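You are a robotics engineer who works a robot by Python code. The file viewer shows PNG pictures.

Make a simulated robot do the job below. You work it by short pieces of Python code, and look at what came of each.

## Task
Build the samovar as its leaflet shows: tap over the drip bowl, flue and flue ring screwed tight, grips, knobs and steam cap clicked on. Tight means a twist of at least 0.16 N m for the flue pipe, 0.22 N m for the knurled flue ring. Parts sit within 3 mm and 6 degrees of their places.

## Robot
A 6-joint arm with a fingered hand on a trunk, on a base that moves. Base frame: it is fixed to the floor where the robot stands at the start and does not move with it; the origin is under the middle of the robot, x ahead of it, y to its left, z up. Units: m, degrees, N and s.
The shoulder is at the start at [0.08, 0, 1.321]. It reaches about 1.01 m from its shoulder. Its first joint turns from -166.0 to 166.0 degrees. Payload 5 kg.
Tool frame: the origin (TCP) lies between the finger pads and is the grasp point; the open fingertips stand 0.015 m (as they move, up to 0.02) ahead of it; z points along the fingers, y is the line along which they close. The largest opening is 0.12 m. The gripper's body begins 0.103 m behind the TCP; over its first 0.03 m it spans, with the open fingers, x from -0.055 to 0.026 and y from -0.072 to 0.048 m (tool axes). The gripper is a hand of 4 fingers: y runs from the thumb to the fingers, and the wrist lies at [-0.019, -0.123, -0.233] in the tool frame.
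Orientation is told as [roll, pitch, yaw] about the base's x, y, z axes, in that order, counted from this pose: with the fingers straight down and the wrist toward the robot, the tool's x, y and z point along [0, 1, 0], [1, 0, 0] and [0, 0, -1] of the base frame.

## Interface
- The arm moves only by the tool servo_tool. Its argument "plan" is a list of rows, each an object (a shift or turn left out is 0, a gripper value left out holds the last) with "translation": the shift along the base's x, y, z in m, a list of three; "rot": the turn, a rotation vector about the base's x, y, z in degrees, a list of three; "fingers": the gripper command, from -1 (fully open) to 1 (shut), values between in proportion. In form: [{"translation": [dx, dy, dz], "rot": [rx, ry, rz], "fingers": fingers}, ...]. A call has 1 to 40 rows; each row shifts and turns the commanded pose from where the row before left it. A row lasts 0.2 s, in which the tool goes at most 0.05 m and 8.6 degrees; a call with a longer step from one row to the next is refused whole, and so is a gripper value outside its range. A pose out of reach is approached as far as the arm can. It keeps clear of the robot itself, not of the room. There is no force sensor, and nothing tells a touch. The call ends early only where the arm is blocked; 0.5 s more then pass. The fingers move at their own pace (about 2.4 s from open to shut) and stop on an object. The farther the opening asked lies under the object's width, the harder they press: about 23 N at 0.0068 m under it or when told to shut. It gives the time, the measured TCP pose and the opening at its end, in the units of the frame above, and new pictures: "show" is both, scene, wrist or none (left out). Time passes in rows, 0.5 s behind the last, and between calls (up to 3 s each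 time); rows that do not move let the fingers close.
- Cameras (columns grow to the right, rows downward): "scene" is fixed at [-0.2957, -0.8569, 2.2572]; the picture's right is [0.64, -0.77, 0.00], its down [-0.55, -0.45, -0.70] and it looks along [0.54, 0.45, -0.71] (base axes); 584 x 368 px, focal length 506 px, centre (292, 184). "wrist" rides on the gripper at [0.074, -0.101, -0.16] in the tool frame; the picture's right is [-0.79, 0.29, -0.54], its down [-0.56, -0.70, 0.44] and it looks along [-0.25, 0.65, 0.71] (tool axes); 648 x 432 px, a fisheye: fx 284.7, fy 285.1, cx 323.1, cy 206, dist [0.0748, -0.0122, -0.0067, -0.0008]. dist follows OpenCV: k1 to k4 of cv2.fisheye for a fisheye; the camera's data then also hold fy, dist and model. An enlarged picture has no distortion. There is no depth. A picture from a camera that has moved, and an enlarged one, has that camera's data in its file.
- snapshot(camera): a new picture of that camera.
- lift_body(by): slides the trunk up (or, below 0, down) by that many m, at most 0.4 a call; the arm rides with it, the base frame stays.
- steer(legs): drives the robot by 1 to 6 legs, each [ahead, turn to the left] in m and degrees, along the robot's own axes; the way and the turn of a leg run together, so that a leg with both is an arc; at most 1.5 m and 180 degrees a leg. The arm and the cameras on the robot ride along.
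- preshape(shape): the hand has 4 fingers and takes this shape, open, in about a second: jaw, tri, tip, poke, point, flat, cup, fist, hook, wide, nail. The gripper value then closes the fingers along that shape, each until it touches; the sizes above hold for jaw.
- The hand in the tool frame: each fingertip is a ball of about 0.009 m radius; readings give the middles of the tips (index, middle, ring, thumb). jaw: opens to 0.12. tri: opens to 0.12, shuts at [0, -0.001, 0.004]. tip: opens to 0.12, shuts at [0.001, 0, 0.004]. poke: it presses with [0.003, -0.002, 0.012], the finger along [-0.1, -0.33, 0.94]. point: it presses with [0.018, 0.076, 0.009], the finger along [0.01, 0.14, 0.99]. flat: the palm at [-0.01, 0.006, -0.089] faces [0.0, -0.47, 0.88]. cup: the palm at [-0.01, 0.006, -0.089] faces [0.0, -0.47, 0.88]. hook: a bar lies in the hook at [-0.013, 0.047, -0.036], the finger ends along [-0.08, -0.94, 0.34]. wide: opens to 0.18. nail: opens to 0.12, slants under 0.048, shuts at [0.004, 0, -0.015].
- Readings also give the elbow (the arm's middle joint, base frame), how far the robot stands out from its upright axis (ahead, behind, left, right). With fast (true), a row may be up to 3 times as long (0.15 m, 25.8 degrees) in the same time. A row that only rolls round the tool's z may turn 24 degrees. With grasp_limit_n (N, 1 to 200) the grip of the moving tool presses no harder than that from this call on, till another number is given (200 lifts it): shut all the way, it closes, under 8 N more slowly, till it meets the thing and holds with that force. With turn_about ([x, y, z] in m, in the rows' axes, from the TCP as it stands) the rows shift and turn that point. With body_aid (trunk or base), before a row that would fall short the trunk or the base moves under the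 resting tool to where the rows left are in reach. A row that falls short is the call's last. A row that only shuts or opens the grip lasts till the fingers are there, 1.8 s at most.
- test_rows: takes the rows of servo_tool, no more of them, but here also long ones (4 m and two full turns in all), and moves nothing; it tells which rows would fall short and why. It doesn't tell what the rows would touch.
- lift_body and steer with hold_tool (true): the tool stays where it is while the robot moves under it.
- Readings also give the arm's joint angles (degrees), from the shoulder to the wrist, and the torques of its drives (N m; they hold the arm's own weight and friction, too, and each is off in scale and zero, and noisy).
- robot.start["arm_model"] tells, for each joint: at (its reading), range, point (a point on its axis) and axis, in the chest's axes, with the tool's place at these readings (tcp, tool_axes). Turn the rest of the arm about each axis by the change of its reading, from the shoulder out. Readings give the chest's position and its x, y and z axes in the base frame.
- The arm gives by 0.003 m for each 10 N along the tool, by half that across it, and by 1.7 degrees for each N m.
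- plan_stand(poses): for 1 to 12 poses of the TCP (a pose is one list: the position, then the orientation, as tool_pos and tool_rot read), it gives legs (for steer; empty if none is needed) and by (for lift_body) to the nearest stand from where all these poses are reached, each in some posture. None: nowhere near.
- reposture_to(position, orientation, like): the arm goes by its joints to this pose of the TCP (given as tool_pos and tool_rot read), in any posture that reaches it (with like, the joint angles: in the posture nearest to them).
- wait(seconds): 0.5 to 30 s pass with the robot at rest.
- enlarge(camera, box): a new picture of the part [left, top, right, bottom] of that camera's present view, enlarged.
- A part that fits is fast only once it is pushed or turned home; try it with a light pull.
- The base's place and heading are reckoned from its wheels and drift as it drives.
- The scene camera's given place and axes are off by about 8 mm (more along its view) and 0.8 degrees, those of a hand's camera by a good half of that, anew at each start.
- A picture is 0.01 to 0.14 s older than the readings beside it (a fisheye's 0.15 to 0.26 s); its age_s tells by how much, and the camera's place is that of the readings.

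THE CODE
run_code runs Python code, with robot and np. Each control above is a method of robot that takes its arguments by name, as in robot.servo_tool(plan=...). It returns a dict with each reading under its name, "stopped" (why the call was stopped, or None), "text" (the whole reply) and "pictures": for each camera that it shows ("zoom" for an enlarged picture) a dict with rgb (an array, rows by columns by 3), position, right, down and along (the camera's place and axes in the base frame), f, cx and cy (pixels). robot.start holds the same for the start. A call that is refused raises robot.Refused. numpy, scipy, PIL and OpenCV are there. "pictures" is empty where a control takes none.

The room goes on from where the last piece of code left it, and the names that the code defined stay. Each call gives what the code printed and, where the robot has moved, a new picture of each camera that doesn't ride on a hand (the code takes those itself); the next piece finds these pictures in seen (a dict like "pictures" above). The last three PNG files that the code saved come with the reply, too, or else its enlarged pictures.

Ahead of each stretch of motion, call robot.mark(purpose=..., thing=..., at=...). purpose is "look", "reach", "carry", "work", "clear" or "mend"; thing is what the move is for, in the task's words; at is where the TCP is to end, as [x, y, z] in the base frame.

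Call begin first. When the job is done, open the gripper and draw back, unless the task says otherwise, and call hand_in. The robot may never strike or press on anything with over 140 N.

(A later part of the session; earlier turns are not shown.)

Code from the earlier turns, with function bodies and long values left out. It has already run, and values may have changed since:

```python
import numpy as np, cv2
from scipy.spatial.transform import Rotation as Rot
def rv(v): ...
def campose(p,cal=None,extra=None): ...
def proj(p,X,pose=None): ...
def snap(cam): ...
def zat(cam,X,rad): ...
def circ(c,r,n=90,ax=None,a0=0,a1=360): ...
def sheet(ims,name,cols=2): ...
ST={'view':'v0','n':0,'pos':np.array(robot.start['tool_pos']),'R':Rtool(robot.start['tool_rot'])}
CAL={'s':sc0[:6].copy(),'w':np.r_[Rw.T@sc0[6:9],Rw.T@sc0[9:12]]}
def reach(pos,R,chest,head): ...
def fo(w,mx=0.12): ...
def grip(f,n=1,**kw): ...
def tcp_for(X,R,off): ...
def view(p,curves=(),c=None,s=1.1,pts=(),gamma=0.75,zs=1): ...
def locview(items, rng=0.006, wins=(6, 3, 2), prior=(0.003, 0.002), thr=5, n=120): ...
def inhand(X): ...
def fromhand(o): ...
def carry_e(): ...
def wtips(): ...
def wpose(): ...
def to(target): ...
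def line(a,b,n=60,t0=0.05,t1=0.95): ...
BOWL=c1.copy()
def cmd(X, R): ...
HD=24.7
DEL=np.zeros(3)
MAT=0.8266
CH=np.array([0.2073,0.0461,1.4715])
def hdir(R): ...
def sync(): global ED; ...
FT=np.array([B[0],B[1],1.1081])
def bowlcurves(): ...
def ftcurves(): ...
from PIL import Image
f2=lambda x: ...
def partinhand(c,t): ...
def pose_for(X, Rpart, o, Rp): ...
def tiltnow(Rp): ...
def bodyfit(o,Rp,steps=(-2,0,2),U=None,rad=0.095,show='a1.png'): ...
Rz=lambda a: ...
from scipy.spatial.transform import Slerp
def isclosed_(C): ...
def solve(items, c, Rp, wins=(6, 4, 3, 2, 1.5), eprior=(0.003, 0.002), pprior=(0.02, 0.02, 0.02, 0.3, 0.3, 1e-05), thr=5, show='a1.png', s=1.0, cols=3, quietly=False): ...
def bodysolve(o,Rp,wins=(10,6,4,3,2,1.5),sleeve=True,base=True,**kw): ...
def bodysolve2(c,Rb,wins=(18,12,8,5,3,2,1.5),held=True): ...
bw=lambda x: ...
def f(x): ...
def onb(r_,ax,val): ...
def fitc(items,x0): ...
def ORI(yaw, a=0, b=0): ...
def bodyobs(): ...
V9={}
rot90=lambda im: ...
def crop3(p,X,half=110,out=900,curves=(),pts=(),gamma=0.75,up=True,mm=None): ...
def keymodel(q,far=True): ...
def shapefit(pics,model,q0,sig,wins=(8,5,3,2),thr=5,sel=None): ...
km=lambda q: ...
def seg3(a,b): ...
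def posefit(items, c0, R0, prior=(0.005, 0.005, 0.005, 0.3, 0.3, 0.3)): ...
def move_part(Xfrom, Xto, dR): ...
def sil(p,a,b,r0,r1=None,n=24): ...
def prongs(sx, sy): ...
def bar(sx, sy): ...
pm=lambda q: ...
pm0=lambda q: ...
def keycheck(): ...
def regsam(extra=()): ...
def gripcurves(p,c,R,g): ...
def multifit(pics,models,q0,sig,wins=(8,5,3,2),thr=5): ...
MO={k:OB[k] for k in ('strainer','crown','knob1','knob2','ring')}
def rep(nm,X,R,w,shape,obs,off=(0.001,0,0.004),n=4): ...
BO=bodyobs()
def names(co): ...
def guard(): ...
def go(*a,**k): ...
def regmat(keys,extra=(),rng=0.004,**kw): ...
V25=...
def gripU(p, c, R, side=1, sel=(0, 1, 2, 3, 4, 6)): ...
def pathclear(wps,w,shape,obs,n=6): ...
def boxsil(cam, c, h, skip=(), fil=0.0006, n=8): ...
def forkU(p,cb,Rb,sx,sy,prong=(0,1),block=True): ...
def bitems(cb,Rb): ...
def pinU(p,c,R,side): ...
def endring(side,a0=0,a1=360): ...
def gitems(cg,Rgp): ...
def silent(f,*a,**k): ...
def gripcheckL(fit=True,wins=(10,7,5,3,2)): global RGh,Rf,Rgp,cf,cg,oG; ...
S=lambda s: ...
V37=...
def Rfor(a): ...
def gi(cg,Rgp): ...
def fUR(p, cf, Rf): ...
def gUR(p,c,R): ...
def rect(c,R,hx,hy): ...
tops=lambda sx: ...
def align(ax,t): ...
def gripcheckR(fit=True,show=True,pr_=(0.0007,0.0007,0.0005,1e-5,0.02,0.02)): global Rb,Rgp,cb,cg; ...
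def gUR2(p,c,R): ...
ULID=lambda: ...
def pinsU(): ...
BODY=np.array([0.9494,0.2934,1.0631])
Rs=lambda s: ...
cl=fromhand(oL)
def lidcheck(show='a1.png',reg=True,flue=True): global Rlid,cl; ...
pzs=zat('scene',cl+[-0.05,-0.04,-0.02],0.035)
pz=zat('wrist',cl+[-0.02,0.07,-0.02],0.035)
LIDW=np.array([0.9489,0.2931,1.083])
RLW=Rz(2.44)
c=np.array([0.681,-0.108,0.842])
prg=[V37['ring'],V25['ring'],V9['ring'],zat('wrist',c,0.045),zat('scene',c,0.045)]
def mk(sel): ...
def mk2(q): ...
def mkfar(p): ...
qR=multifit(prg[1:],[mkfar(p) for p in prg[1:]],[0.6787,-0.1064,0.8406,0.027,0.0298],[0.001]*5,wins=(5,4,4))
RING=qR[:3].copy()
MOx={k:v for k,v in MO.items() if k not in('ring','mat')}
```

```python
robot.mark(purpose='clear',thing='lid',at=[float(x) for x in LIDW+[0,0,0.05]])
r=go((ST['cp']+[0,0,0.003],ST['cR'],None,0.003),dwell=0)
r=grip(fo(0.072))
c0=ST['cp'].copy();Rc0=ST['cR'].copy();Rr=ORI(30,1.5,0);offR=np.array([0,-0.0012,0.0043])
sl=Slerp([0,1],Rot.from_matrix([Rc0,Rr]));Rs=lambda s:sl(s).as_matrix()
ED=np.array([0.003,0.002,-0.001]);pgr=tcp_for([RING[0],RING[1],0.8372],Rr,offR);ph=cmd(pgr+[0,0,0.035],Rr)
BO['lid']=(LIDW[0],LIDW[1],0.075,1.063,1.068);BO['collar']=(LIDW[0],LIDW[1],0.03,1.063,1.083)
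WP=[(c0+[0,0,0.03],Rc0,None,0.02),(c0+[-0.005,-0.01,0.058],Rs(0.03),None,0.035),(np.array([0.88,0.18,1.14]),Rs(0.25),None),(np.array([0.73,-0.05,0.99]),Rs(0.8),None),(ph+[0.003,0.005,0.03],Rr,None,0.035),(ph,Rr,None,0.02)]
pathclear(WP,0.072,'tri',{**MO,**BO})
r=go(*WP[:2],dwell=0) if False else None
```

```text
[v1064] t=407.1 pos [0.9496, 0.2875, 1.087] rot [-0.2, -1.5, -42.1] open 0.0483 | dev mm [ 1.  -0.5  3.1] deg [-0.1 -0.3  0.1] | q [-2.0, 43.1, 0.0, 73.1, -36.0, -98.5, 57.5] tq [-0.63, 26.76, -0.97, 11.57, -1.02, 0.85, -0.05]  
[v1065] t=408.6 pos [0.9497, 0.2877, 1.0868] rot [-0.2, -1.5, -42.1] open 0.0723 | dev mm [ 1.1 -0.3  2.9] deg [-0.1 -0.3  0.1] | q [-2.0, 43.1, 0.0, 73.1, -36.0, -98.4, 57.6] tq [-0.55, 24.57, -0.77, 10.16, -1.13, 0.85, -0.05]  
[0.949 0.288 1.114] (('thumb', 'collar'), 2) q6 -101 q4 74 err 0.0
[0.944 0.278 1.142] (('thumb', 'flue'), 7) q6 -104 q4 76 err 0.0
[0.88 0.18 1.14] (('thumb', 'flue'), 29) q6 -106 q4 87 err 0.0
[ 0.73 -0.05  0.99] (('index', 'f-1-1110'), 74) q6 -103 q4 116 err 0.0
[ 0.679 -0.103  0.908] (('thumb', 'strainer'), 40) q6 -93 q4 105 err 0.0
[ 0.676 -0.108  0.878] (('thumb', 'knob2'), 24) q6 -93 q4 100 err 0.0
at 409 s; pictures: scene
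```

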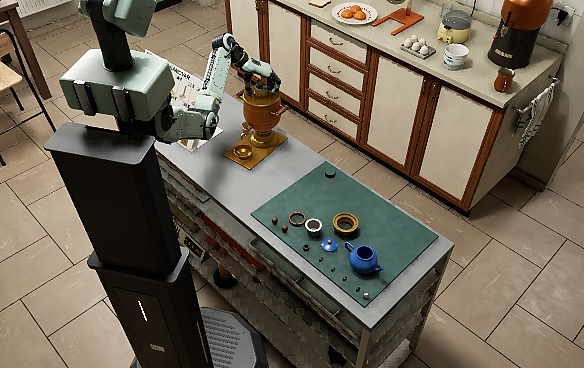

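```python
WP[0]=(c0+[0,0,0.038],Rc0,None,0.02)
robot.mark(purpose='reach',thing='knurled flue ring',at=[float(x) for x in pgr])
r=go(*WP,dwell=3)
CAL[ST['view']]=np.r_[0.002,0.001,-0.003,0,0,0]
it=regmat(['strainer','crown','knob1']);sync()
pw=snap('wrist');Image.fromarray(pw['rgb']).resize((1296,864)).save('a2.png')
pz=zat('wrist',RING,0.042);psb=zat('scene',BODY+[0,0,-0.02],0.13)
UL=ULID()
cl,Rlid=solve([(psb,[UL[2],UL[3]]+pinsU(),[])],LIDW,RLW,wins=(4,3,2),eprior=(1e-6,1e-6),pprior=(0.002,0.002,0.0003,0.003,0.003,0.03),show=None)
sheet([view(pz,mk2([*RING,0.0272,0.0298]),s=1.3),view(psb,[cl+u@Rlid.T for u in [UL[2],UL[3]]+pinsU()],s=1.3)],'a1.png',2)
```

```text
[v1066] t=413.7 pos [0.6778, -0.1091, 0.8801] rot [-0.1, -1.7, 30.0] open 0.0726 | dev mm [ 1.4 -1.3  2.6] deg [ 0.  -0.2 -0. ] | q [67.1, 2.9, 0.0, 100.7, 36.6, -89.9, -68.0] tq [-0.76, 10.29, -1.9, 10.98, 1.45, 0.81, 0.07]  
view v1066 mm [ 0.8  2.5 -3.2] deg [-0.   -0.02  0.11] +- [0.1 0.1 0.1] [75, 64, 118, 95, 48]
ED [ 1.3  2.  -1.6]
c [0.9489 0.2932 1.0831] tilt [ 0.11 -0.07] hd 2.42 +- [0.3 0.3 0.3] [0.07 0.08 0.21] | e [ 0.8  2.5 -3.2] [-0.   -0.02  0.11] [133, 148, 23, 24, 30]
at 414 s; pictures: scene, a2.png, a1.png
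```

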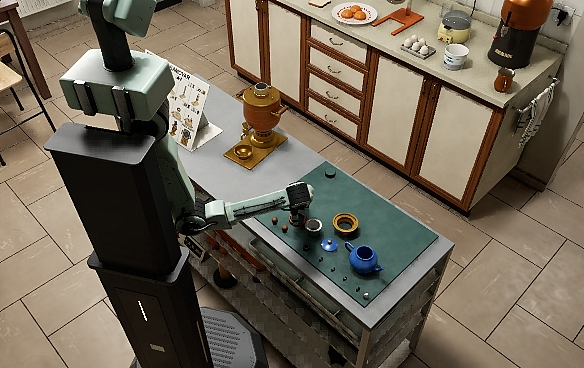

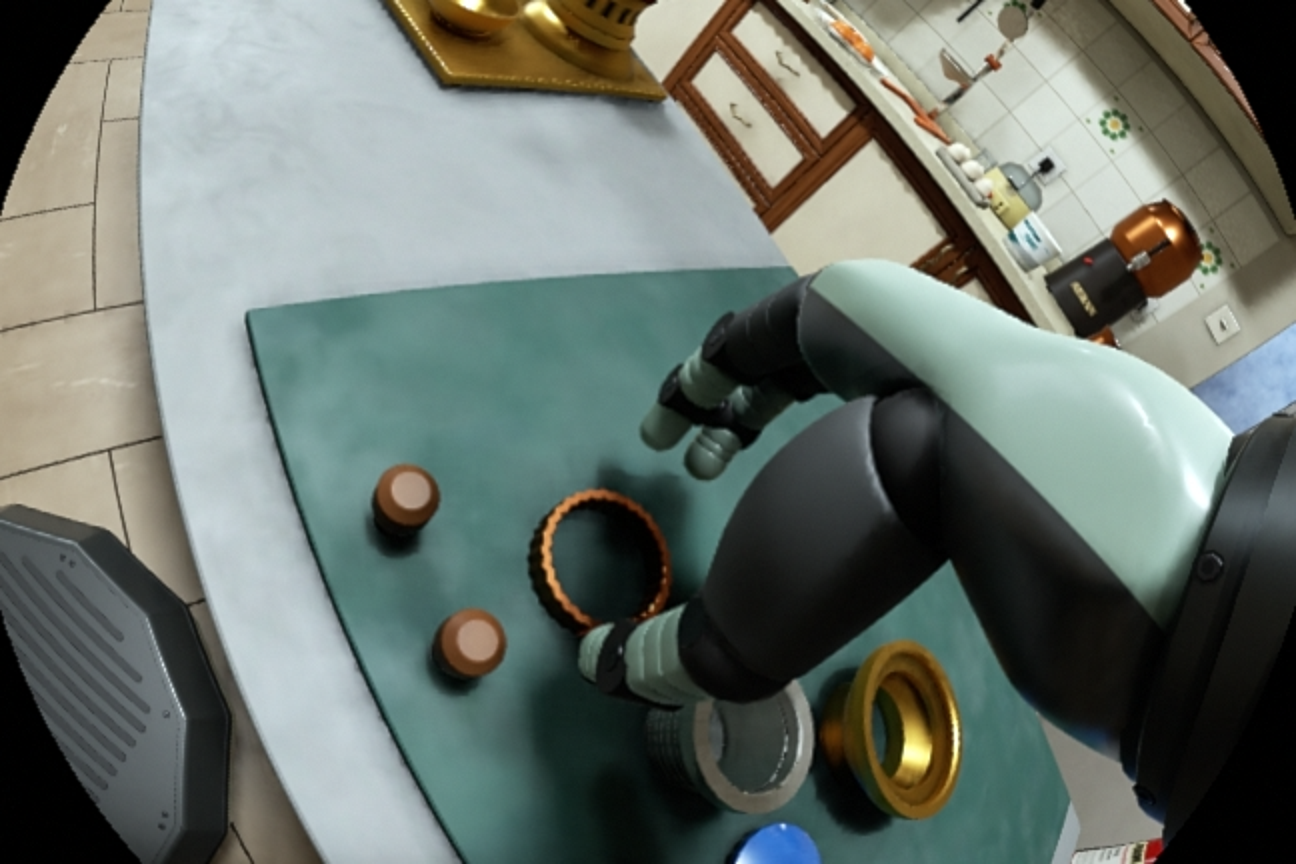

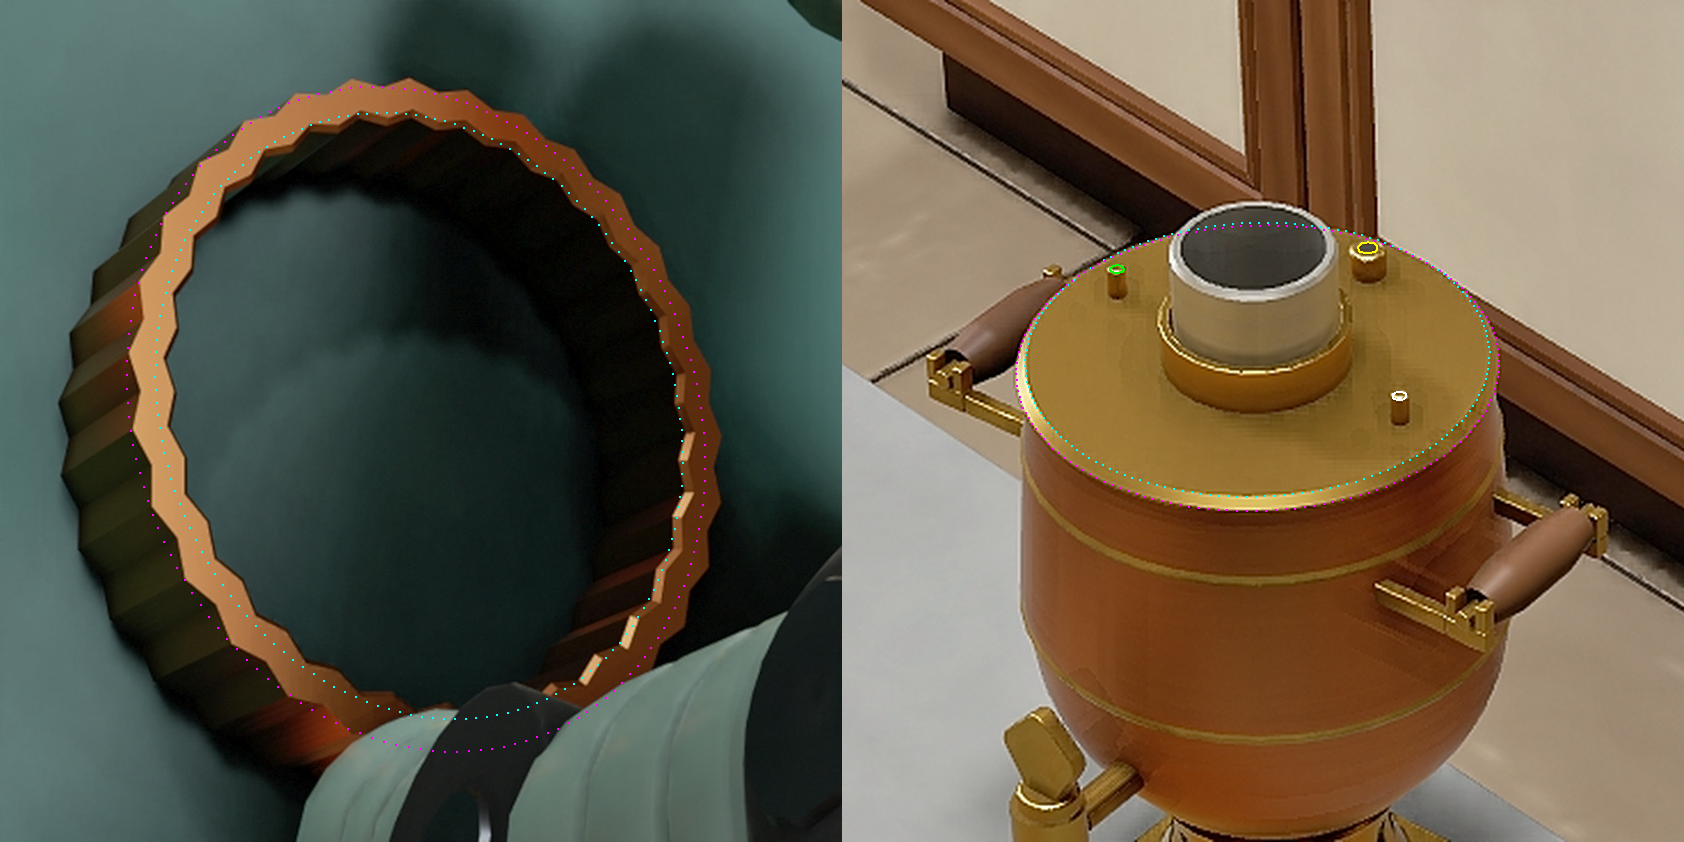

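```python
V66={'knob1':zat('wrist',[0.6146,-0.0508,0.845],0.025),'knob2':zat('wrist',[0.6081,-0.1037,0.845],0.025),'ring':pz,'crown':it[1][0],'strainer':it[0][0]}
def zig(c,R,r,amp,N,ph,a0=0,a1=360,per=2):
    # points in the middle parts of the flanks, as separate short curves joined in one array
    th=np.radians(ph)+np.arange(2*N+1)*np.pi/N;rr=r+amp*(1-2*(np.arange(2*N+1)%2));V=np.c_[rr*np.cos(th),rr*np.sin(th),0*th]
    out=[]
    for i in range(2*N):
        a=(np.degrees(th[i])-a0)%360
        if a<=a1-a0: out.append(line(V[i],V[i+1],3,0.3,0.7))
    return [np.array(c)+u@R.T for u in out]
from scipy.ndimage import map_coordinates
def radial(p,c,R,r0,r1,a0,a1,n=720):
    th=np.radians(np.linspace(a0,a1,n));rr=np.linspace(r0,r1,120)
    X=c+(np.stack([np.outer(np.cos(th),rr),np.outer(np.sin(th),rr),np.zeros((n,120))],-1).reshape(-1,3))@R.T
    uv=proj(p,X);im=p['rgb'].astype(float)
    return th,rr,np.stack([map_coordinates(im[...,k],[uv[:,1],uv[:,0]],order=1) for k in range(3)],-1).reshape(n,120,3)
th,rr,A=radial(pz,RING,np.eye(3),0.024,0.034,0,360,1440)
Image.fromarray(A.transpose(1,0,2)[::-1].astype(np.uint8)).resize((1440,360)).save('a1.png')
red=A[...,0]-A[...,1]
g=np.gradient(red,axis=1);ro=rr[np.argmin(np.where(rr>0.028,g,0),1)]
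m=(np.degrees(th)<170)|(np.degrees(th)>290)
best=[]
for N in range(26,40):
    M=np.c_[np.ones(m.sum()),np.cos(th[m]),np.sin(th[m]),np.cos(N*th[m]),np.sin(N*th[m])];s,res,*_=np.linalg.lstsq(M,ro[m],rcond=None);best.append((np.hypot(*s[3:]),N,s))
b=max(best,key=lambda x:x[0]);print(b)
```

```text
(np.float64(0.0003049572907506962), 30, array([ 0.0303,  0.0009, -0.0004,  0.0002, -0.0002]))
at 414 s; pictures: a1.png
```

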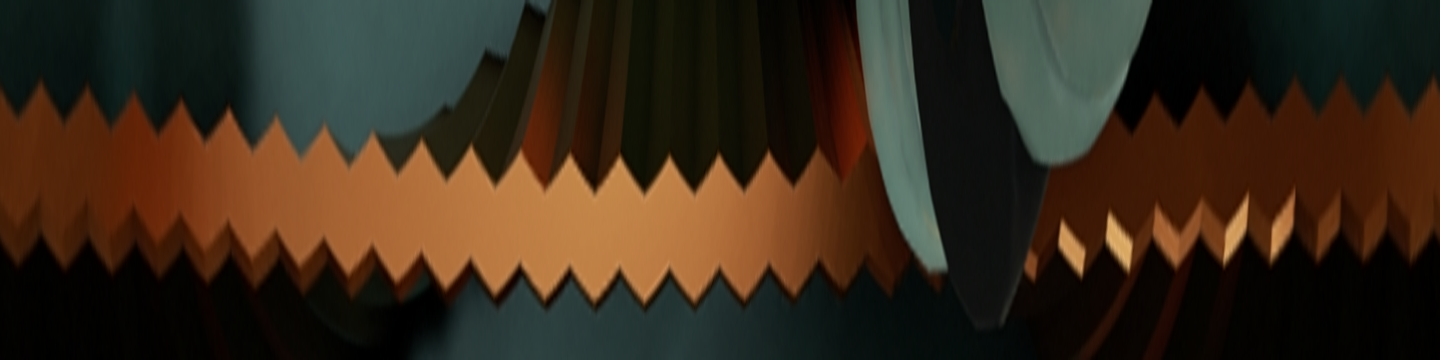

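```python
def radfit(p,c,R,a0,a1,r0=0.0278,r1=0.0335,N=30):
    th,rr,A=radial(p,c,R,r0,r1,a0,a1,int((a1-a0)*2))
    G=np.linalg.norm(np.gradient(A,axis=1),axis=2)
    return th,rr,G
from scipy.optimize import minimize
from scipy.ndimage import gaussian_filter
def gradimg(p,sg):
    k=('gi',sg)
    if k not in p:
        im=np.sqrt(p['rgb'].astype(float));p[k]=np.sqrt(sum(gaussian_filter(im[...,c],sg,order=o)**2 for c in range(3) for o in ((0,1),(1,0))))
    return p[k]
def zpts(c,R,r,amp,ph,a0=0,a1=360,N=30,n=480):
    th=np.radians(np.linspace(a0,a1,int(n*(a1-a0)/360),endpoint=False));u=((th-np.radians(ph))*N/(2*np.pi))%1;rr=r+amp*(4*np.abs(u-0.5)-1)
    return np.array(c)+np.c_[rr*np.cos(th),rr*np.sin(th),0*th]@R.T
def score(p,X,sg):
    uv=proj(p,X);return np.sqrt(map_coordinates(gradimg(p,sg),[uv[:,1],uv[:,0]],order=1)).mean()
views=[(pz,(-70,200)),(V25['ring'],(0,360)),(V9['ring'],(0,360)),(prg[3],(0,360)),(V37['ring'],(-20,200))]
def cost(x,sg):
    c=np.array([0.679,-0.1066,0.841])+x[:3]*1e-3
    return -sum(score(p,zpts(c,np.eye(3),x[3]*1e-3,0.00055,x[4],*a),sg) for p,a in views)
x=np.array([0,0,0.5,30.2,10.5])
for sg in (3,2,1.2): so=minimize(cost,x,args=(sg,),method='Nelder-Mead',options=dict(xatol=0.01,fatol=1e-5,initial_simplex=x+np.vstack([np.zeros(5),np.eye(5)*0.5])));x=so.x;print(x.round(2),so.fun)
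RING=np.array([0.679,-0.1066,0.841])+x[:3]*1e-3;RPH=x[4];RRO=x[3]*1e-3
sheet([view(p,[zpts(RING,np.eye(3),RRO,0.00055,RPH,n=240),zpts(RING,np.eye(3),0.0272,0.0005,RPH,n=240)],s=1.0) for p,a in views[:3]],'a1.png',3)
```

```text
[-0.12 -0.11  0.69 30.05 11.16] -4.348281919280156
[-0.12 -0.1   0.69 30.05 11.17] -5.175737140667486
[-0.13 -0.09  0.68 30.07 11.15] -6.168318617646494
at 414 s; pictures: a1.png
```

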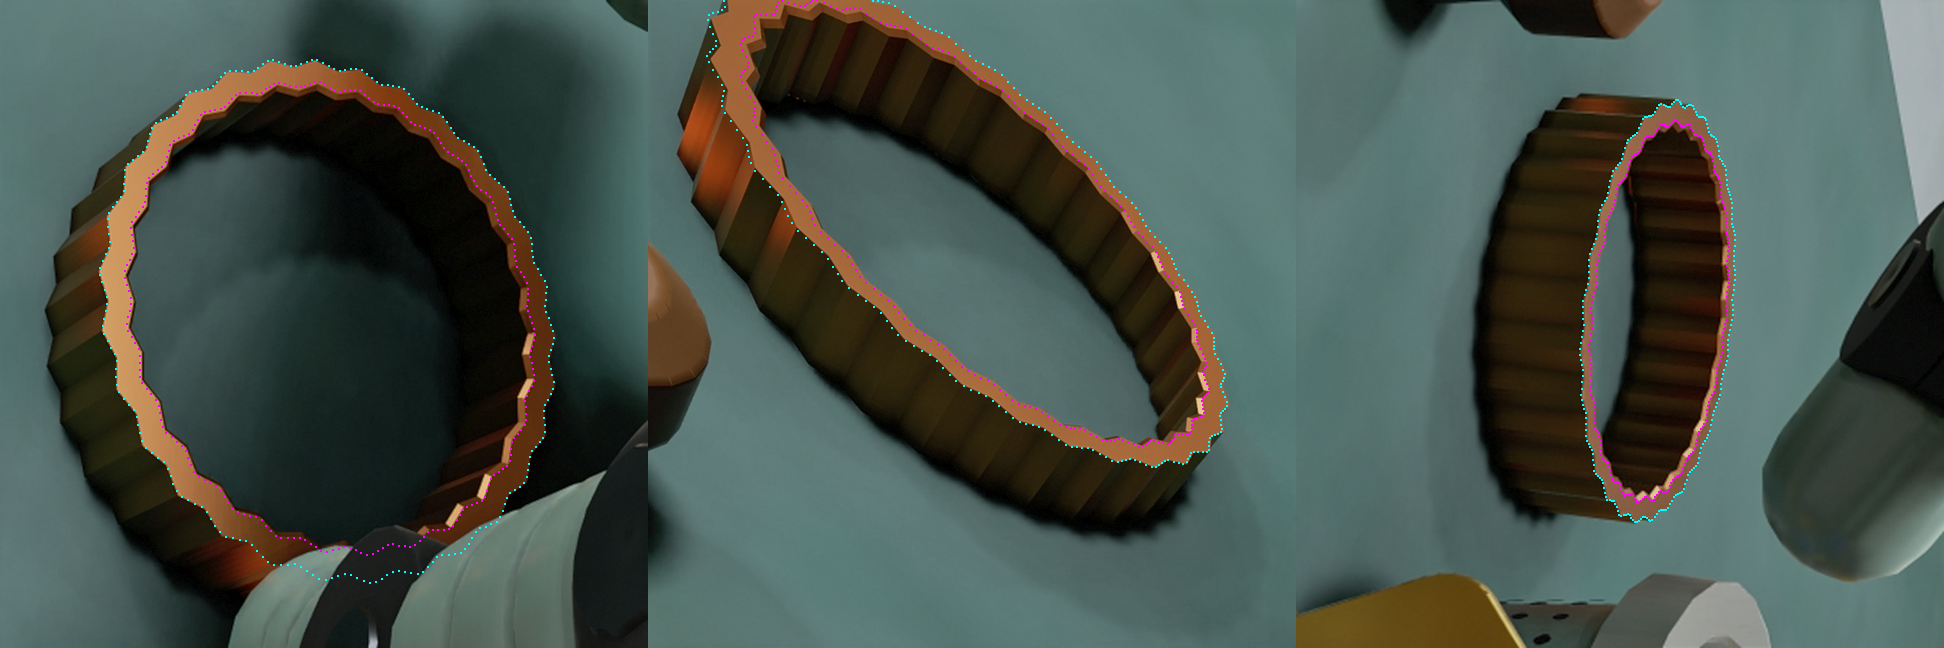

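```python
pgr=tcp_for([RING[0],RING[1],0.8373],Rr,(0,-0.0015,0.0043))
r=go((to(pgr+[0,0,0.012]),Rr,None,0.016),(to(pgr+[0,0,0.0002]),Rr,None,0.008),dwell=2)
it=regmat(['strainer','crown','knob1'])
print((wpose()[0]-pgr)*1e3);t_=wtips()[[0,1,3]];print('r',np.hypot(*(t_-RING)[:,:2].T),'z',t_[:,2])
def ringfit(p,c,R,ph,arcs,prior=(2,2,1,2,2),ps=None,arcs_s=None,sgs=(3,2,1.2)):
    # fit centre, tilt and knurl phase of the ring's top edge
    def pose(x): return c+x[:3]*1e-3,rv(np.radians([x[3],x[4],0]))@R
    def cost(x,sg):
        c_,R_=pose(x);s=0
        for p_,ar in ((p,arcs),(ps,arcs_s)):
            if p_ is None: continue
            s+=score(p_,np.vstack([zpts(c_,R_,RRO,0.00055,x[5],*a) for a in ar]),sg)
        return -s+0.004*((x[:5]/np.array(prior))**2).sum()
    x=np.r_[0,0,0,0,0,ph]
    phs=ph+np.arange(-6,6,1.5);x[5]=phs[np.argmin([cost(np.r_[x[:5],f],3) for f in phs])]
    for sg in sgs: so=minimize(cost,x,args=(sg,),method='Nelder-Mead',options=dict(xatol=0.01,fatol=1e-5,maxfev=1500,initial_simplex=x+np.vstack([np.zeros(6),np.eye(6)*0.6])));x=so.x
    c_,R_=pose(x);return c_,R_,x[5],-so.fun
if abs(t_[:,2].mean()-0.8373)<0.0013 and np.ptp(np.hypot(*(t_-RING)[:,:2].T))<0.004:
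    r=grip(1,grasp_limit_n=6);r=grip(1,grasp_limit_n=9);print(r['fingertips'])
    it=regmat(['strainer','crown','knob1'])
    pz=zat('wrist',RING,0.045)
    cr,Rrg,phr,sc=ringfit(pz,RING,np.eye(3),RPH,[(60,180),(-70,0)],prior=(2,2,0.3,0.5,0.5));print((cr-RING)*1e3,Rrg[:,2],phr,sc)
    t_=wtips()[[0,1,3]];print('r',np.hypot(*(t_-cr)[:,:2].T),'z',t_[:,2])
    sheet([view(pz,[zpts(cr,Rrg,RRO,0.00055,phr,n=240)],s=1.3,pts=wtips())],'a1.png',1)
```

```text
[v1067] t=415.2 pos [0.6797, -0.1072, 0.8449] rot [-0.1, -1.7, 30.0] open 0.0726 | dev mm [1.  0.7 1.5] deg [ 0.  -0.2 -0. ] | q [66.7, 2.7, 0.0, 95.2, 36.7, -85.1, -71.1] tq [-1.69, 10.55, -1.54, 10.76, 1.61, 0.64, -0.07]  
view v1067 mm [ 2.1  2.5 -4.2] deg [0.05 0.02 0.08] +- [0.1 0.  0.1] [84, 83, 114, 105, 76]
[ 0.5321  0.8684 -0.0784]
r [0.049  0.049  0.0443] z [0.8376 0.8379 0.8361]
at 415 s; pictures: scene, 1230_zoom.png, 1231_zoom.png, 1232_zoom.png
```

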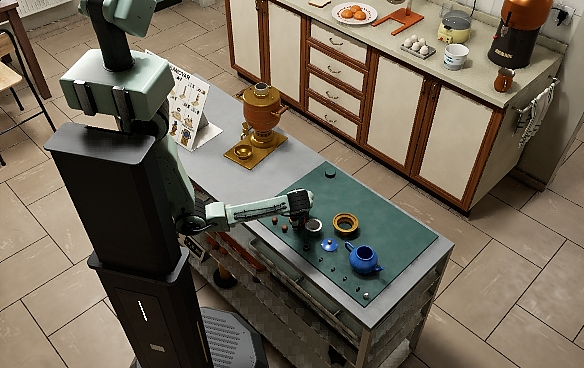

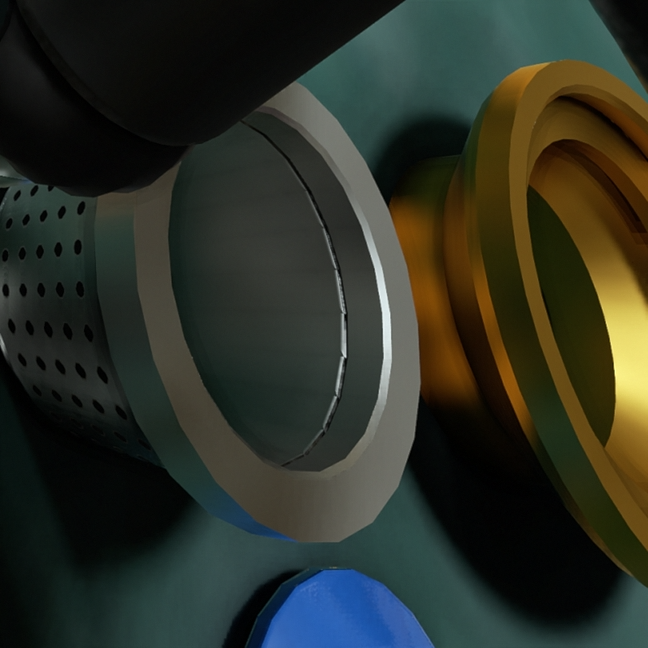

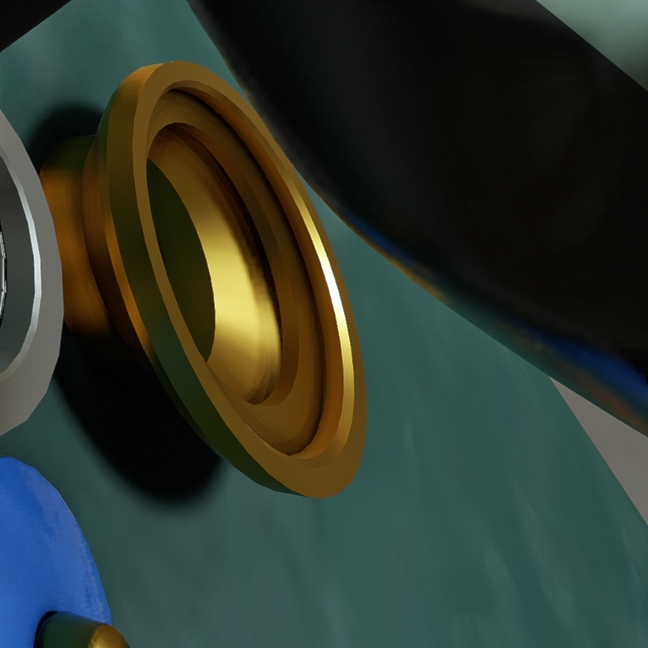

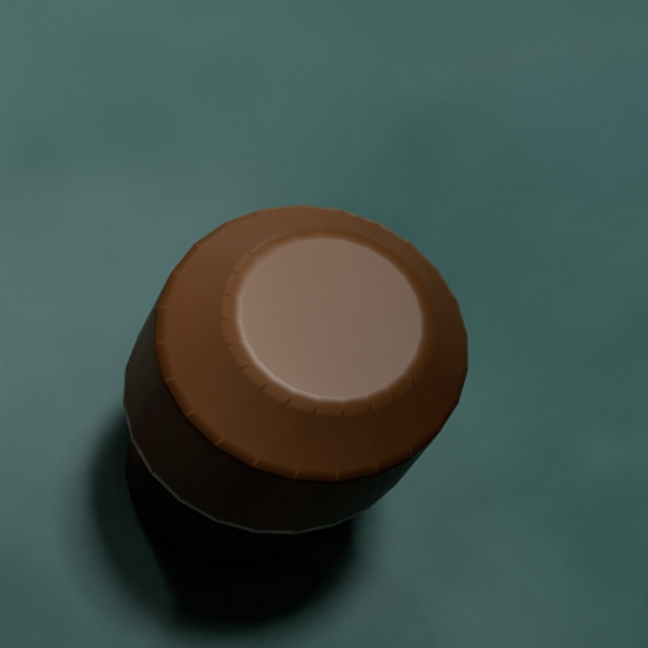

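```python
r=grip(1,grasp_limit_n=7);print(r['fingertips'])
it=regmat(['strainer','crown','knob1'])
pz=zat('wrist',RING,0.045)
cr,Rrg,phr,sc=ringfit(pz,RING,np.eye(3),RPH,[(60,180),(-70,0)],prior=(2,2,0.3,0.5,0.5));print((cr-RING)*1e3,Rrg[:,2],phr,sc)
t_=wtips()[[0,1,3]];print('r',np.hypot(*(t_-cr)[:,:2].T),'z',t_[:,2]);print(inhand(cr))
sheet([view(pz,[zpts(cr,Rrg,RRO,0.00055,phr,n=240)],s=1.3,pts=wtips())],'a1.png',1)
```

```text
[v1068] t=416.5 pos [0.6796, -0.1073, 0.8448] rot [-0.1, -1.7, 30.0] open 0.0548 | dev mm [0.9 0.6 1.4] deg [ 0.  -0.2 -0. ] | q [66.7, 2.7, 0.0, 95.2, 36.6, -85.1, -71.1] tq [-0.57, 10.75, -1.25, 11.03, 1.66, 0.64, 0.02]  
[[0.0108, 0.0355, 0.0033], [-0.0114, 0.035, 0.0051], [-0.0324, -0.0079, -0.0674], [0.0002, -0.0394, 0.0031]]
view v1068 mm [ 2.   2.7 -3.8] deg [0.04 0.01 0.08] +- [0.1 0.  0.1] [86, 89, 113, 104, 76]
[-0.5666 -0.5368 -0.0877] [-0.0012 -0.0003  1.    ] 11.387096841831648 1.3122226818753722
r [0.0403 0.0397 0.0362] z [0.8397 0.8379 0.8375]
[-0.0008 -0.0031  0.0002]
at 417 s; pictures: scene, a1.png
```

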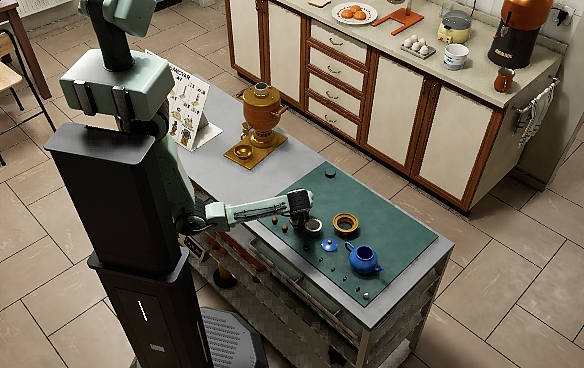

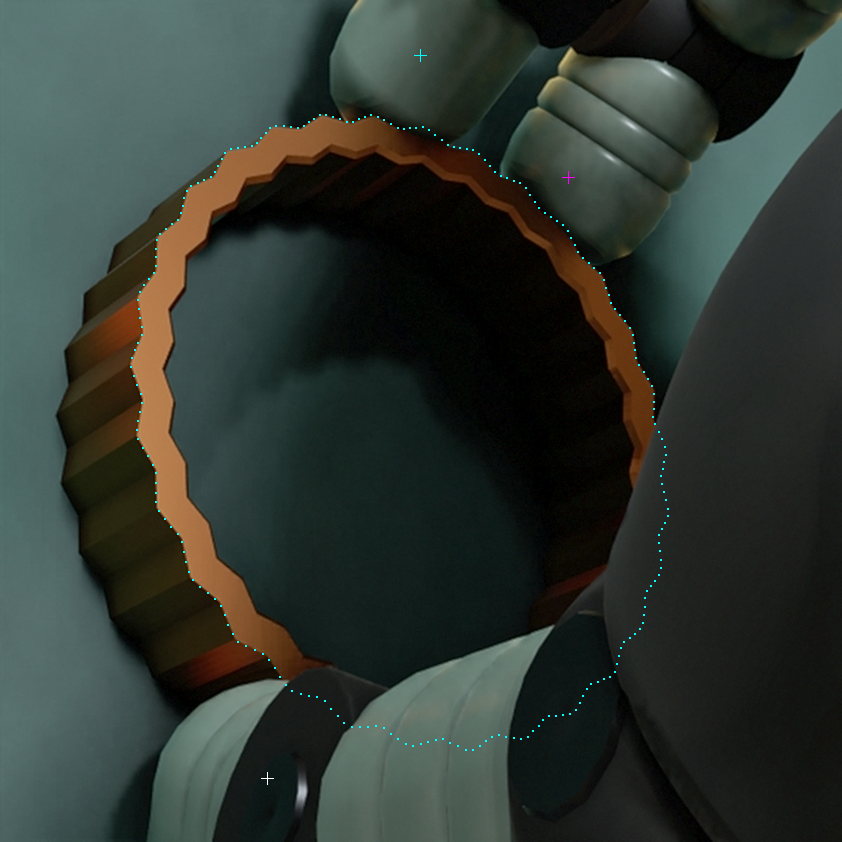

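```python
r=grip(1,grasp_limit_n=11);print(r['fingertips'])
it=silent(regmat,['strainer','crown','knob1']);pz=zat('wrist',RING,0.045)
cr,Rrg,phr,sc=ringfit(pz,cr,np.eye(3),phr,[(60,180),(-70,0)],prior=(2,2,0.3,0.5,0.5));print((cr-RING)*1e3,Rrg[:,2],phr,sc)
oR=inhand(cr);RRh=wpose()[1].T@Rrg;print(oR)
for yw in (140,130,120,110,100,90,-70,-80,-90,-100,-110,-120):
    print(yw,[ (reach(np.array([0.949,0.293,z]),ORI(yw,1.5,0),CH,HD)[0].round(0).tolist(),round(reach(np.array([0.949,0.293,z]),ORI(yw,1.5,0),CH,HD)[1],4)) for z in (1.10,1.135)])
print([ (j['range']) for j in robot.start['arm_model']['joints']] if 'joints' in robot.start['arm_model'] else robot.start['arm_model'].keys())
```

```text
[v1069] t=417.2 pos [0.6797, -0.1073, 0.8447] rot [0.0, -1.8, 30.0] open 0.052 | dev mm [1.  0.6 1.3] deg [ 0.1 -0.3  0. ] | q [66.8, 2.7, 0.0, 95.1, 36.7, -85.1, -71.1] tq [-0.84, 10.73, -0.67, 10.73, 1.47, 0.5, 0.1]  
[[0.0122, 0.0341, 0.0051], [-0.0113, 0.0347, 0.0042], [-0.0323, -0.0069, -0.0752], [0.0009, -0.0384, 0.0027]]
[ 1.0614  0.1407 -0.0572] [-0.0011  0.0036  1.    ] 11.618245974078896 1.3019892074621293
[-0.0009 -0.0012  0.    ]
140 [([14.0, 75.0, 0.0, 12.0, 30.0, -103.0, -126.0], np.float64(0.0337)), ([14.0, 77.0, 0.0, 12.0, 31.0, -106.0, -125.0], np.float64(0.0305))]
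130 [([15.0, 74.0, 0.0, 12.0, 33.0, -100.0, -118.0], np.float64(0.0238)), ([15.0, 77.0, 0.0, 12.0, 34.0, -103.0, -117.0], np.float64(0.0205))]
120 [([16.0, 74.0, 0.0, 12.0, 36.0, -97.0, -110.0], np.float64(0.0126)), ([16.0, 77.0, 0.0, 12.0, 36.0, -100.0, -108.0], np.float64(0.0092))]
110 [([17.0, 74.0, 0.0, 12.0, 38.0, -94.0, -102.0], np.float64(0.0004)), ([17.0, 70.0, 0.0, 25.0, 38.0, -102.0, -96.0], np.float64(0.0))]
100 [([18.0, 61.0, 0.0, 39.0, 39.0, -100.0, -86.0], np.float64(0.0)), ([18.0, 62.0, 0.0, 43.0, 40.0, -103.0, -83.0], np.float64(0.0))]
90 [([18.0, 55.0, 0.0, 51.0, 39.0, -98.0, -74.0], np.float64(0.0)), ([18.0, 57.0, 0.0, 54.0, 39.0, -102.0, -72.0], np.float64(0.0))]
-70 [([-4.0, 54.0, 0.0, 53.0, -41.0, -109.0, 85.0], np.float64(0.0)), ([-4.0, 56.0, 0.0, 55.0, -42.0, -112.0, 82.0], np.float64(0.0))]
-80 [([-4.0, 60.0, 0.0, 42.0, -39.0, -110.0, 97.0], np.float64(0.0)), ([-4.0, 61.0, 0.0, 45.0, -40.0, -114.0, 94.0], np.float64(0.0))]
-90 [([-3.0, 69.0, 0.0, 22.0, -35.0, -108.0, 112.0], np.float64(0.0)), ([-3.0, 68.0, 0.0, 30.0, -37.0, -113.0, 107.0], np.float64(0.0))]
-100 [([-2.0, 74.0, 0.0, 12.0, -31.0, -106.0, 123.0], np.float64(0.0104)), ([-2.0, 77.0, 0.0, 12.0, -32.0, -109.0, 122.0], np.float64(0.007))]
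-110 [([-2.0, 74.0, 0.0, 12.0, -28.0, -108.0, 132.0], np.float64(0.0218)), ([-2.0, 77.0, 0.0, 12.0, -28.0, -111.0, 130.0], np.float64(0.0185))]
-120 [([-0.0, 75.0, 0.0, 12.0, -23.0, -110.0, 140.0], np.float64(0.032)), ([-0.0, 77.0, 0.0, 12.0, -24.0, -113.0, 139.0], np.float64(0.0288))]
dict_keys(['at', 'range', 'point', 'axis', 'slides', 'tcp', 'tool_axes'])
at 417 s; pictures: scene, 1244_zoom.png, 1245_zoom.png, 1246_zoom.png
```

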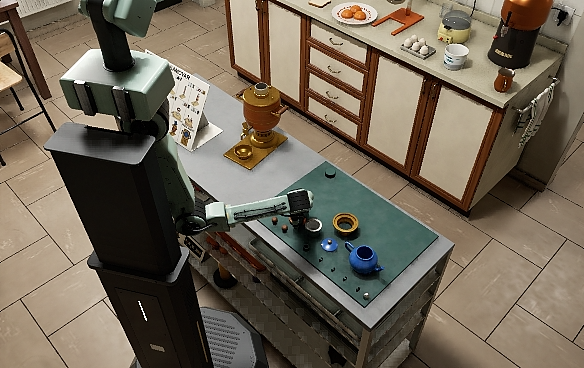

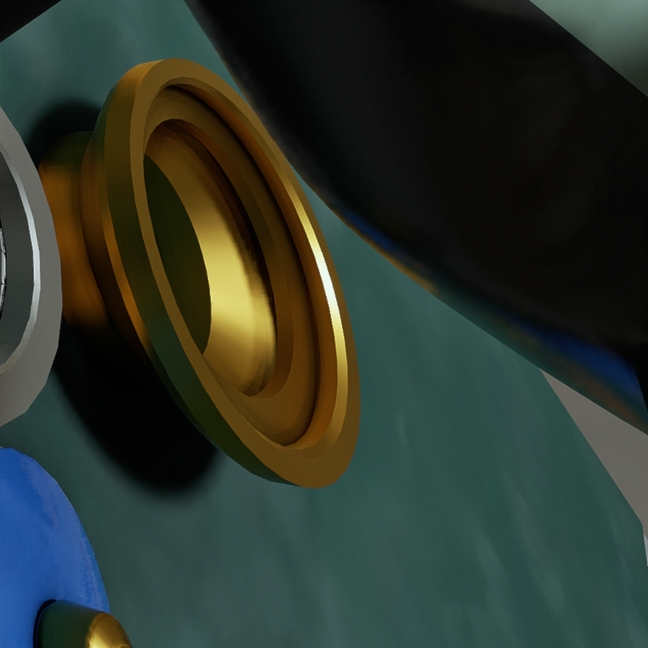

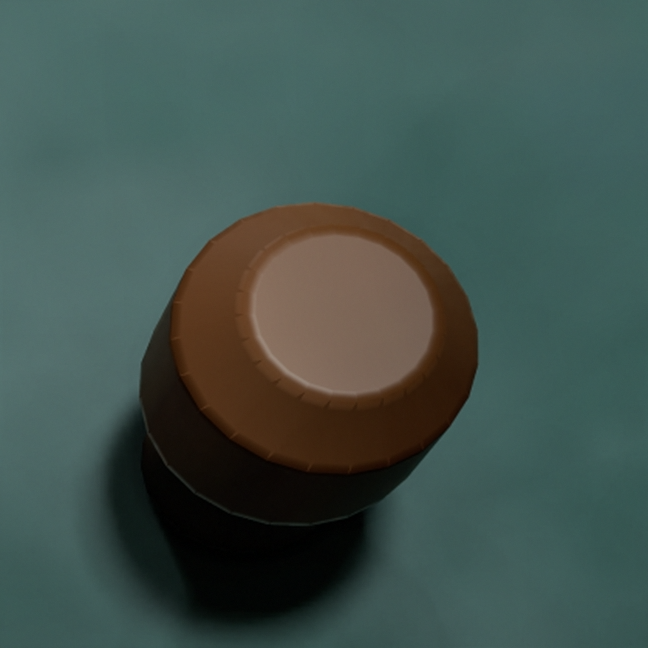

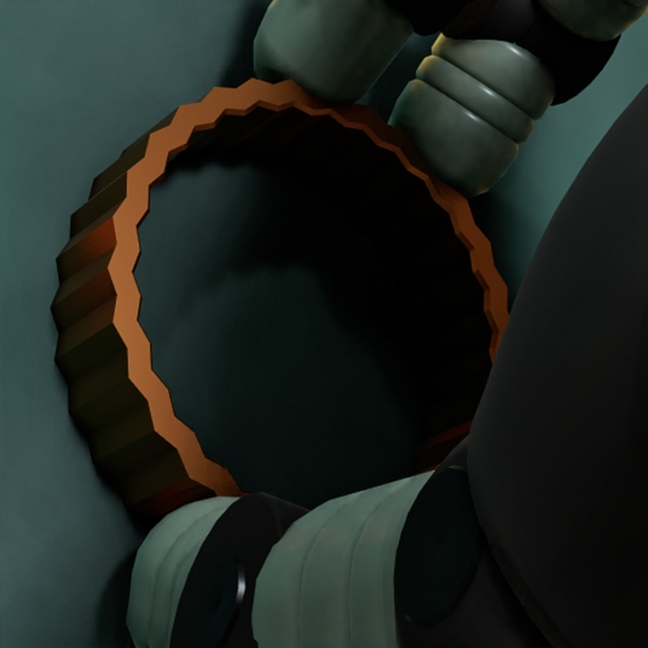

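```python
Rt=ORI(92,1.5,0);Rt=align(Rt@RRh[:,2],np.array([0,0,1.]))@Rt
Xh=np.array([FT[0],FT[1],FT[2]+0.015+0.009]);ED_=np.array([0.002,0.004,-0.002]);ph=Xh-Rt@oR-ED_-Rt@DEL
c0=ST['cp'].copy();Rc0=ST['cR'].copy();sl=Slerp([0,1],Rot.from_matrix([Rc0,Rt]));Rs=lambda s:sl(s).as_matrix()
WP=[(c0+[0,0,0.015],Rc0,None,0.015),(c0+[0.005,0.01,0.06],Rc0,None,0.03),(np.array([0.76,0.0,1.02]),Rs(0.25),None),(np.array([0.88,0.17,1.135]),Rs(0.7),None),(ph+[-0.012,-0.022,0.012],Rs(0.97),None,0.03),(ph,Rt,None,0.015)]
pathclear(WP,0.052,'tri',{**{k:v for k,v in MO.items() if k!='ring'},**BO})
robot.mark(purpose='carry',thing='knurled flue ring',at=[float(FT[0]),float(FT[1]),1.10])
r=go(*WP,dwell=3);print(r['fingertips'])
CAL[ST['view']]=np.r_[0.002,0.004,-0.003,0,0,0]
pw=snap('wrist');Image.fromarray(pw['rgb']).resize((1296,864)).save('a2.png')
cr=fromhand(oR);Rrg=wpose()[1]@RRh
pz=zat('wrist',cr+[0,0,-0.015],0.055);pzs=zat('scene',cr+[0,0,-0.02],0.06);pL=zat('wrist',LIDW+[0,0,-0.015],0.09)
lidw=lambda:[LIDW+u@RLW.T for u in [UL[2],UL[3]]+pinsU()]
sheet([view(pz,[zpts(cr,Rrg,RRO,0.00055,phr,n=240)]+ftcurves(),s=1.0),view(pzs,[zpts(cr,Rrg,RRO,0.00055,phr,n=240)]+ftcurves(),s=1.0),view(pL,lidw(),s=1.0)],'a1.png',3)
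```

```text
[ 0.679 -0.108  0.858] (('index', 'mat'), 5) q6 -87 q4 95 err 0.0
[ 0.684 -0.098  0.903] (('index', 'mat'), 26) q6 -92 q4 99 err 0.0
[0.76 0.   1.02] (('thumb', 'strainer'), 70) q6 -106 q4 106 err 0.0
[0.88  0.17  1.135] (('middle', 'lid'), 58) q6 -112 q4 88 err 0.0
[0.934 0.268 1.146] (('middle', 'flue'), 20) q6 -111 q4 61 err 0.0
[0.946 0.29  1.134] (('middle', 'flue'), 14) q6 -106 q4 53 err 0.0
[v1070] t=422.5 pos [0.948, 0.2896, 1.1357] rot [0.2, -1.9, 91.8] open 0.0517 | dev mm [ 1.8 -0.4  1.6] deg [ 0.   0.  -0.2] | q [17.9, 57.4, 0.0, 52.5, 39.8, -102.5, -73.5] tq [0.06, 27.94, -0.29, 10.38, 1.64, 0.35, 0.12]  
[[0.0114, 0.0347, 0.0039], [-0.012, 0.0337, 0.005], [-0.0334, -0.0058, -0.0786], [0.0003, -0.0381, 0.0042]]
at 423 s; pictures: scene, a2.png, a1.png
```

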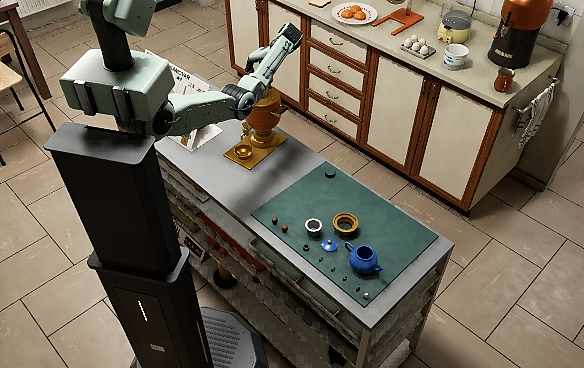

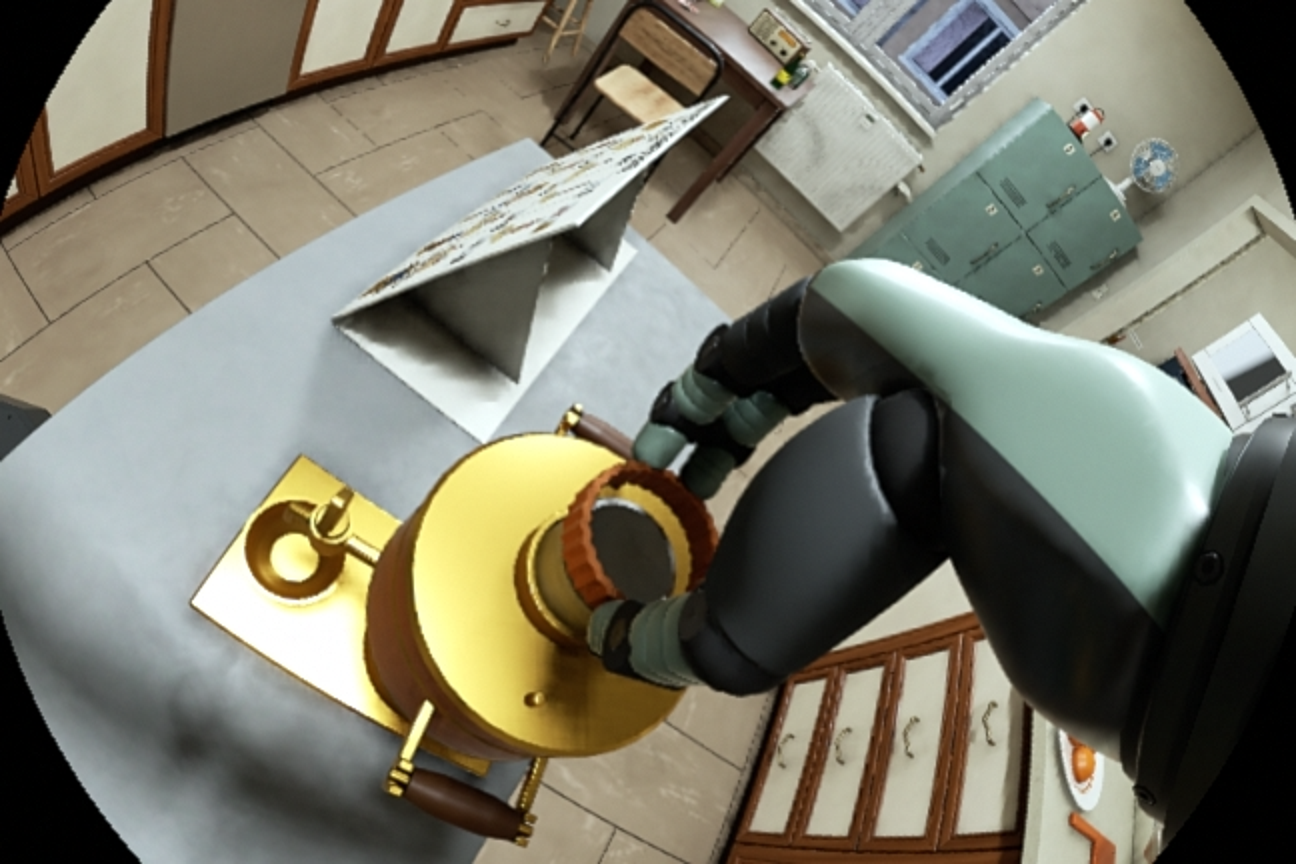

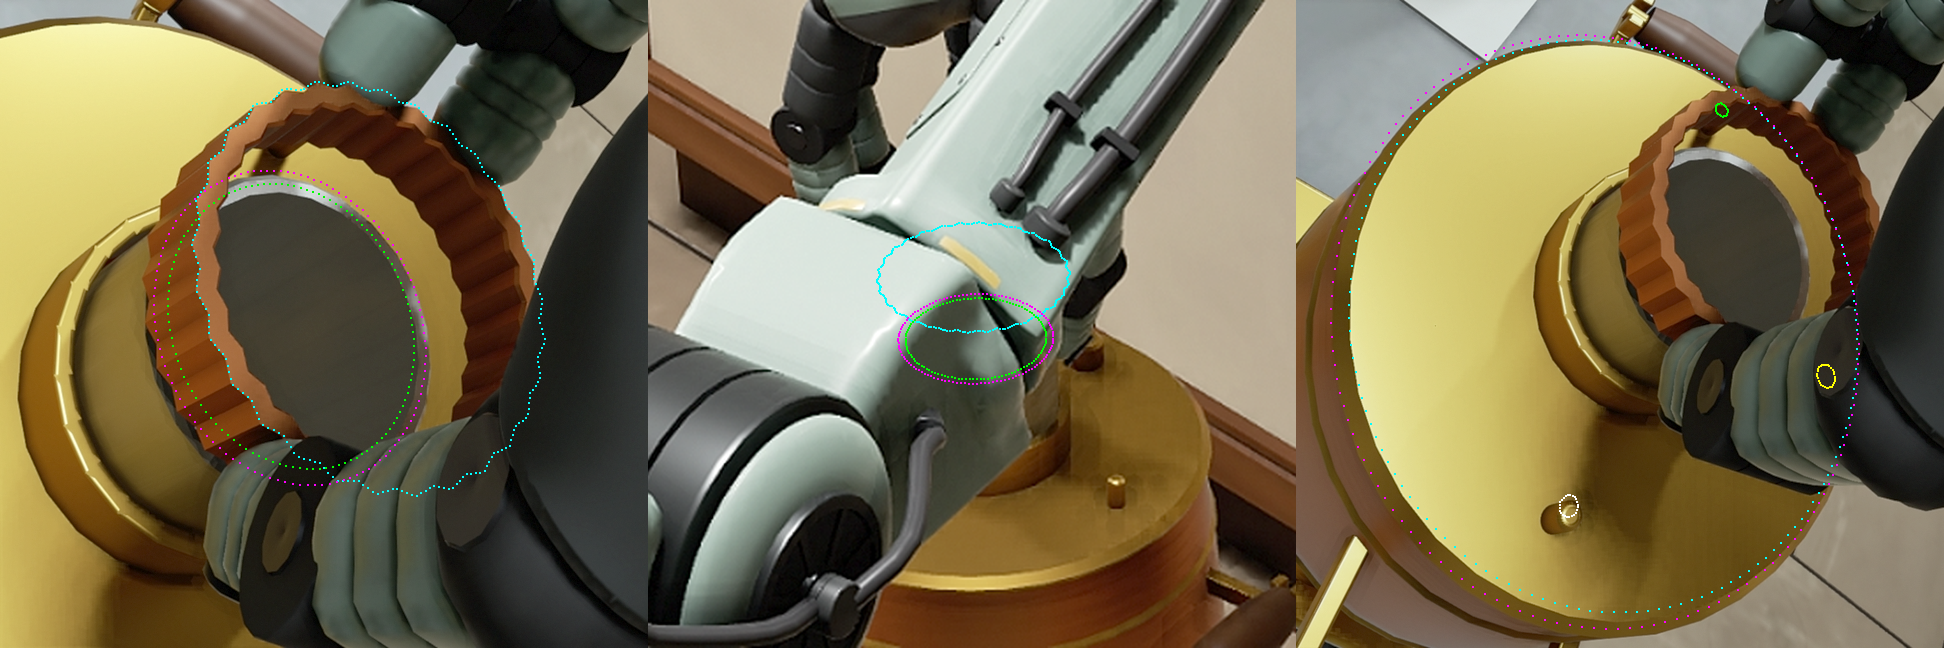

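```python
def camaz(p,c): return float(np.degrees(np.arctan2(*(campose(p)[1]-c)[[1,0]])))
def reglid(show=False,flue=True,bowl=True,rng=0.004,span=(-120,60)):
    carry_e();pL=zat('wrist',LIDW+[0,0,-0.015],0.09);a=camaz(pL,LIDW)
    cs=[circ(LIDW+[0,0,-0.0151],0.0721,120,a0=a+span[0],a1=a+span[1]),circ(LIDW+[0,0,-0.0182],0.0751,120,a0=a+span[0]+20,a1=a+span[1]),circ(LIDW+[0,0,-0.0151],0.0299,50,a0=a-60,a1=a+30)]
    it=[(pL,cs)]
    if flue: it.append((zat('wrist',FT,0.035),[circ(FT,0.0224,60,a0=a+140,a1=a+250)]))
    if bowl: it.append((zat('wrist',BOWL,0.055),bowlcurves()[1:]))
    locview(it,rng=rng)
    if show: sheet([view(p,c,s=1.0) for p,c in it],'a2.png',3)
    return it
def ringcheck(fit=True,show=True,**kw):
    global cr,Rrg,phr
    it=reglid(**kw);cr=fromhand(oR);Rrg=wpose()[1]@RRh;pz=zat('wrist',cr+[0,0,-0.005],0.045)
    if fit: cr,Rrg,phr,sc=ringfit(pz,cr,Rrg,phr,[(60,180),(-70,0)],prior=(1.5,1.5,0.5,1.5,1.5))
    print('ring-flue',((cr-FT)*1e3).round(1),'z',cr[2].round(4),'tilt',np.degrees(Rrg[:2,2]).round(2),'phase',round(phr,1),'in hand',inhand(cr))
    if show: sheet([view(pz,[zpts(cr,Rrg,RRO,0.00055,phr,n=240)]+ftcurves(),s=1.0)]+[view(p,c,s=1.0) for p,c in (it[0],it[-1])],'a1.png',3)
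ringcheck()
```

```text
view v1070 mm [ 1.   5.3 -3.2] deg [0.01 0.09 0.04] +- [0.1 0.1 0.1] [115, 115, 50, 50, 102]
ring-flue [-0.9  1.  22.9] z 1.131 tilt [0.26 0.2 ] phase 11.0 in hand [-0.0009 -0.0013  0.0002]
at 423 s; pictures: a1.png
```

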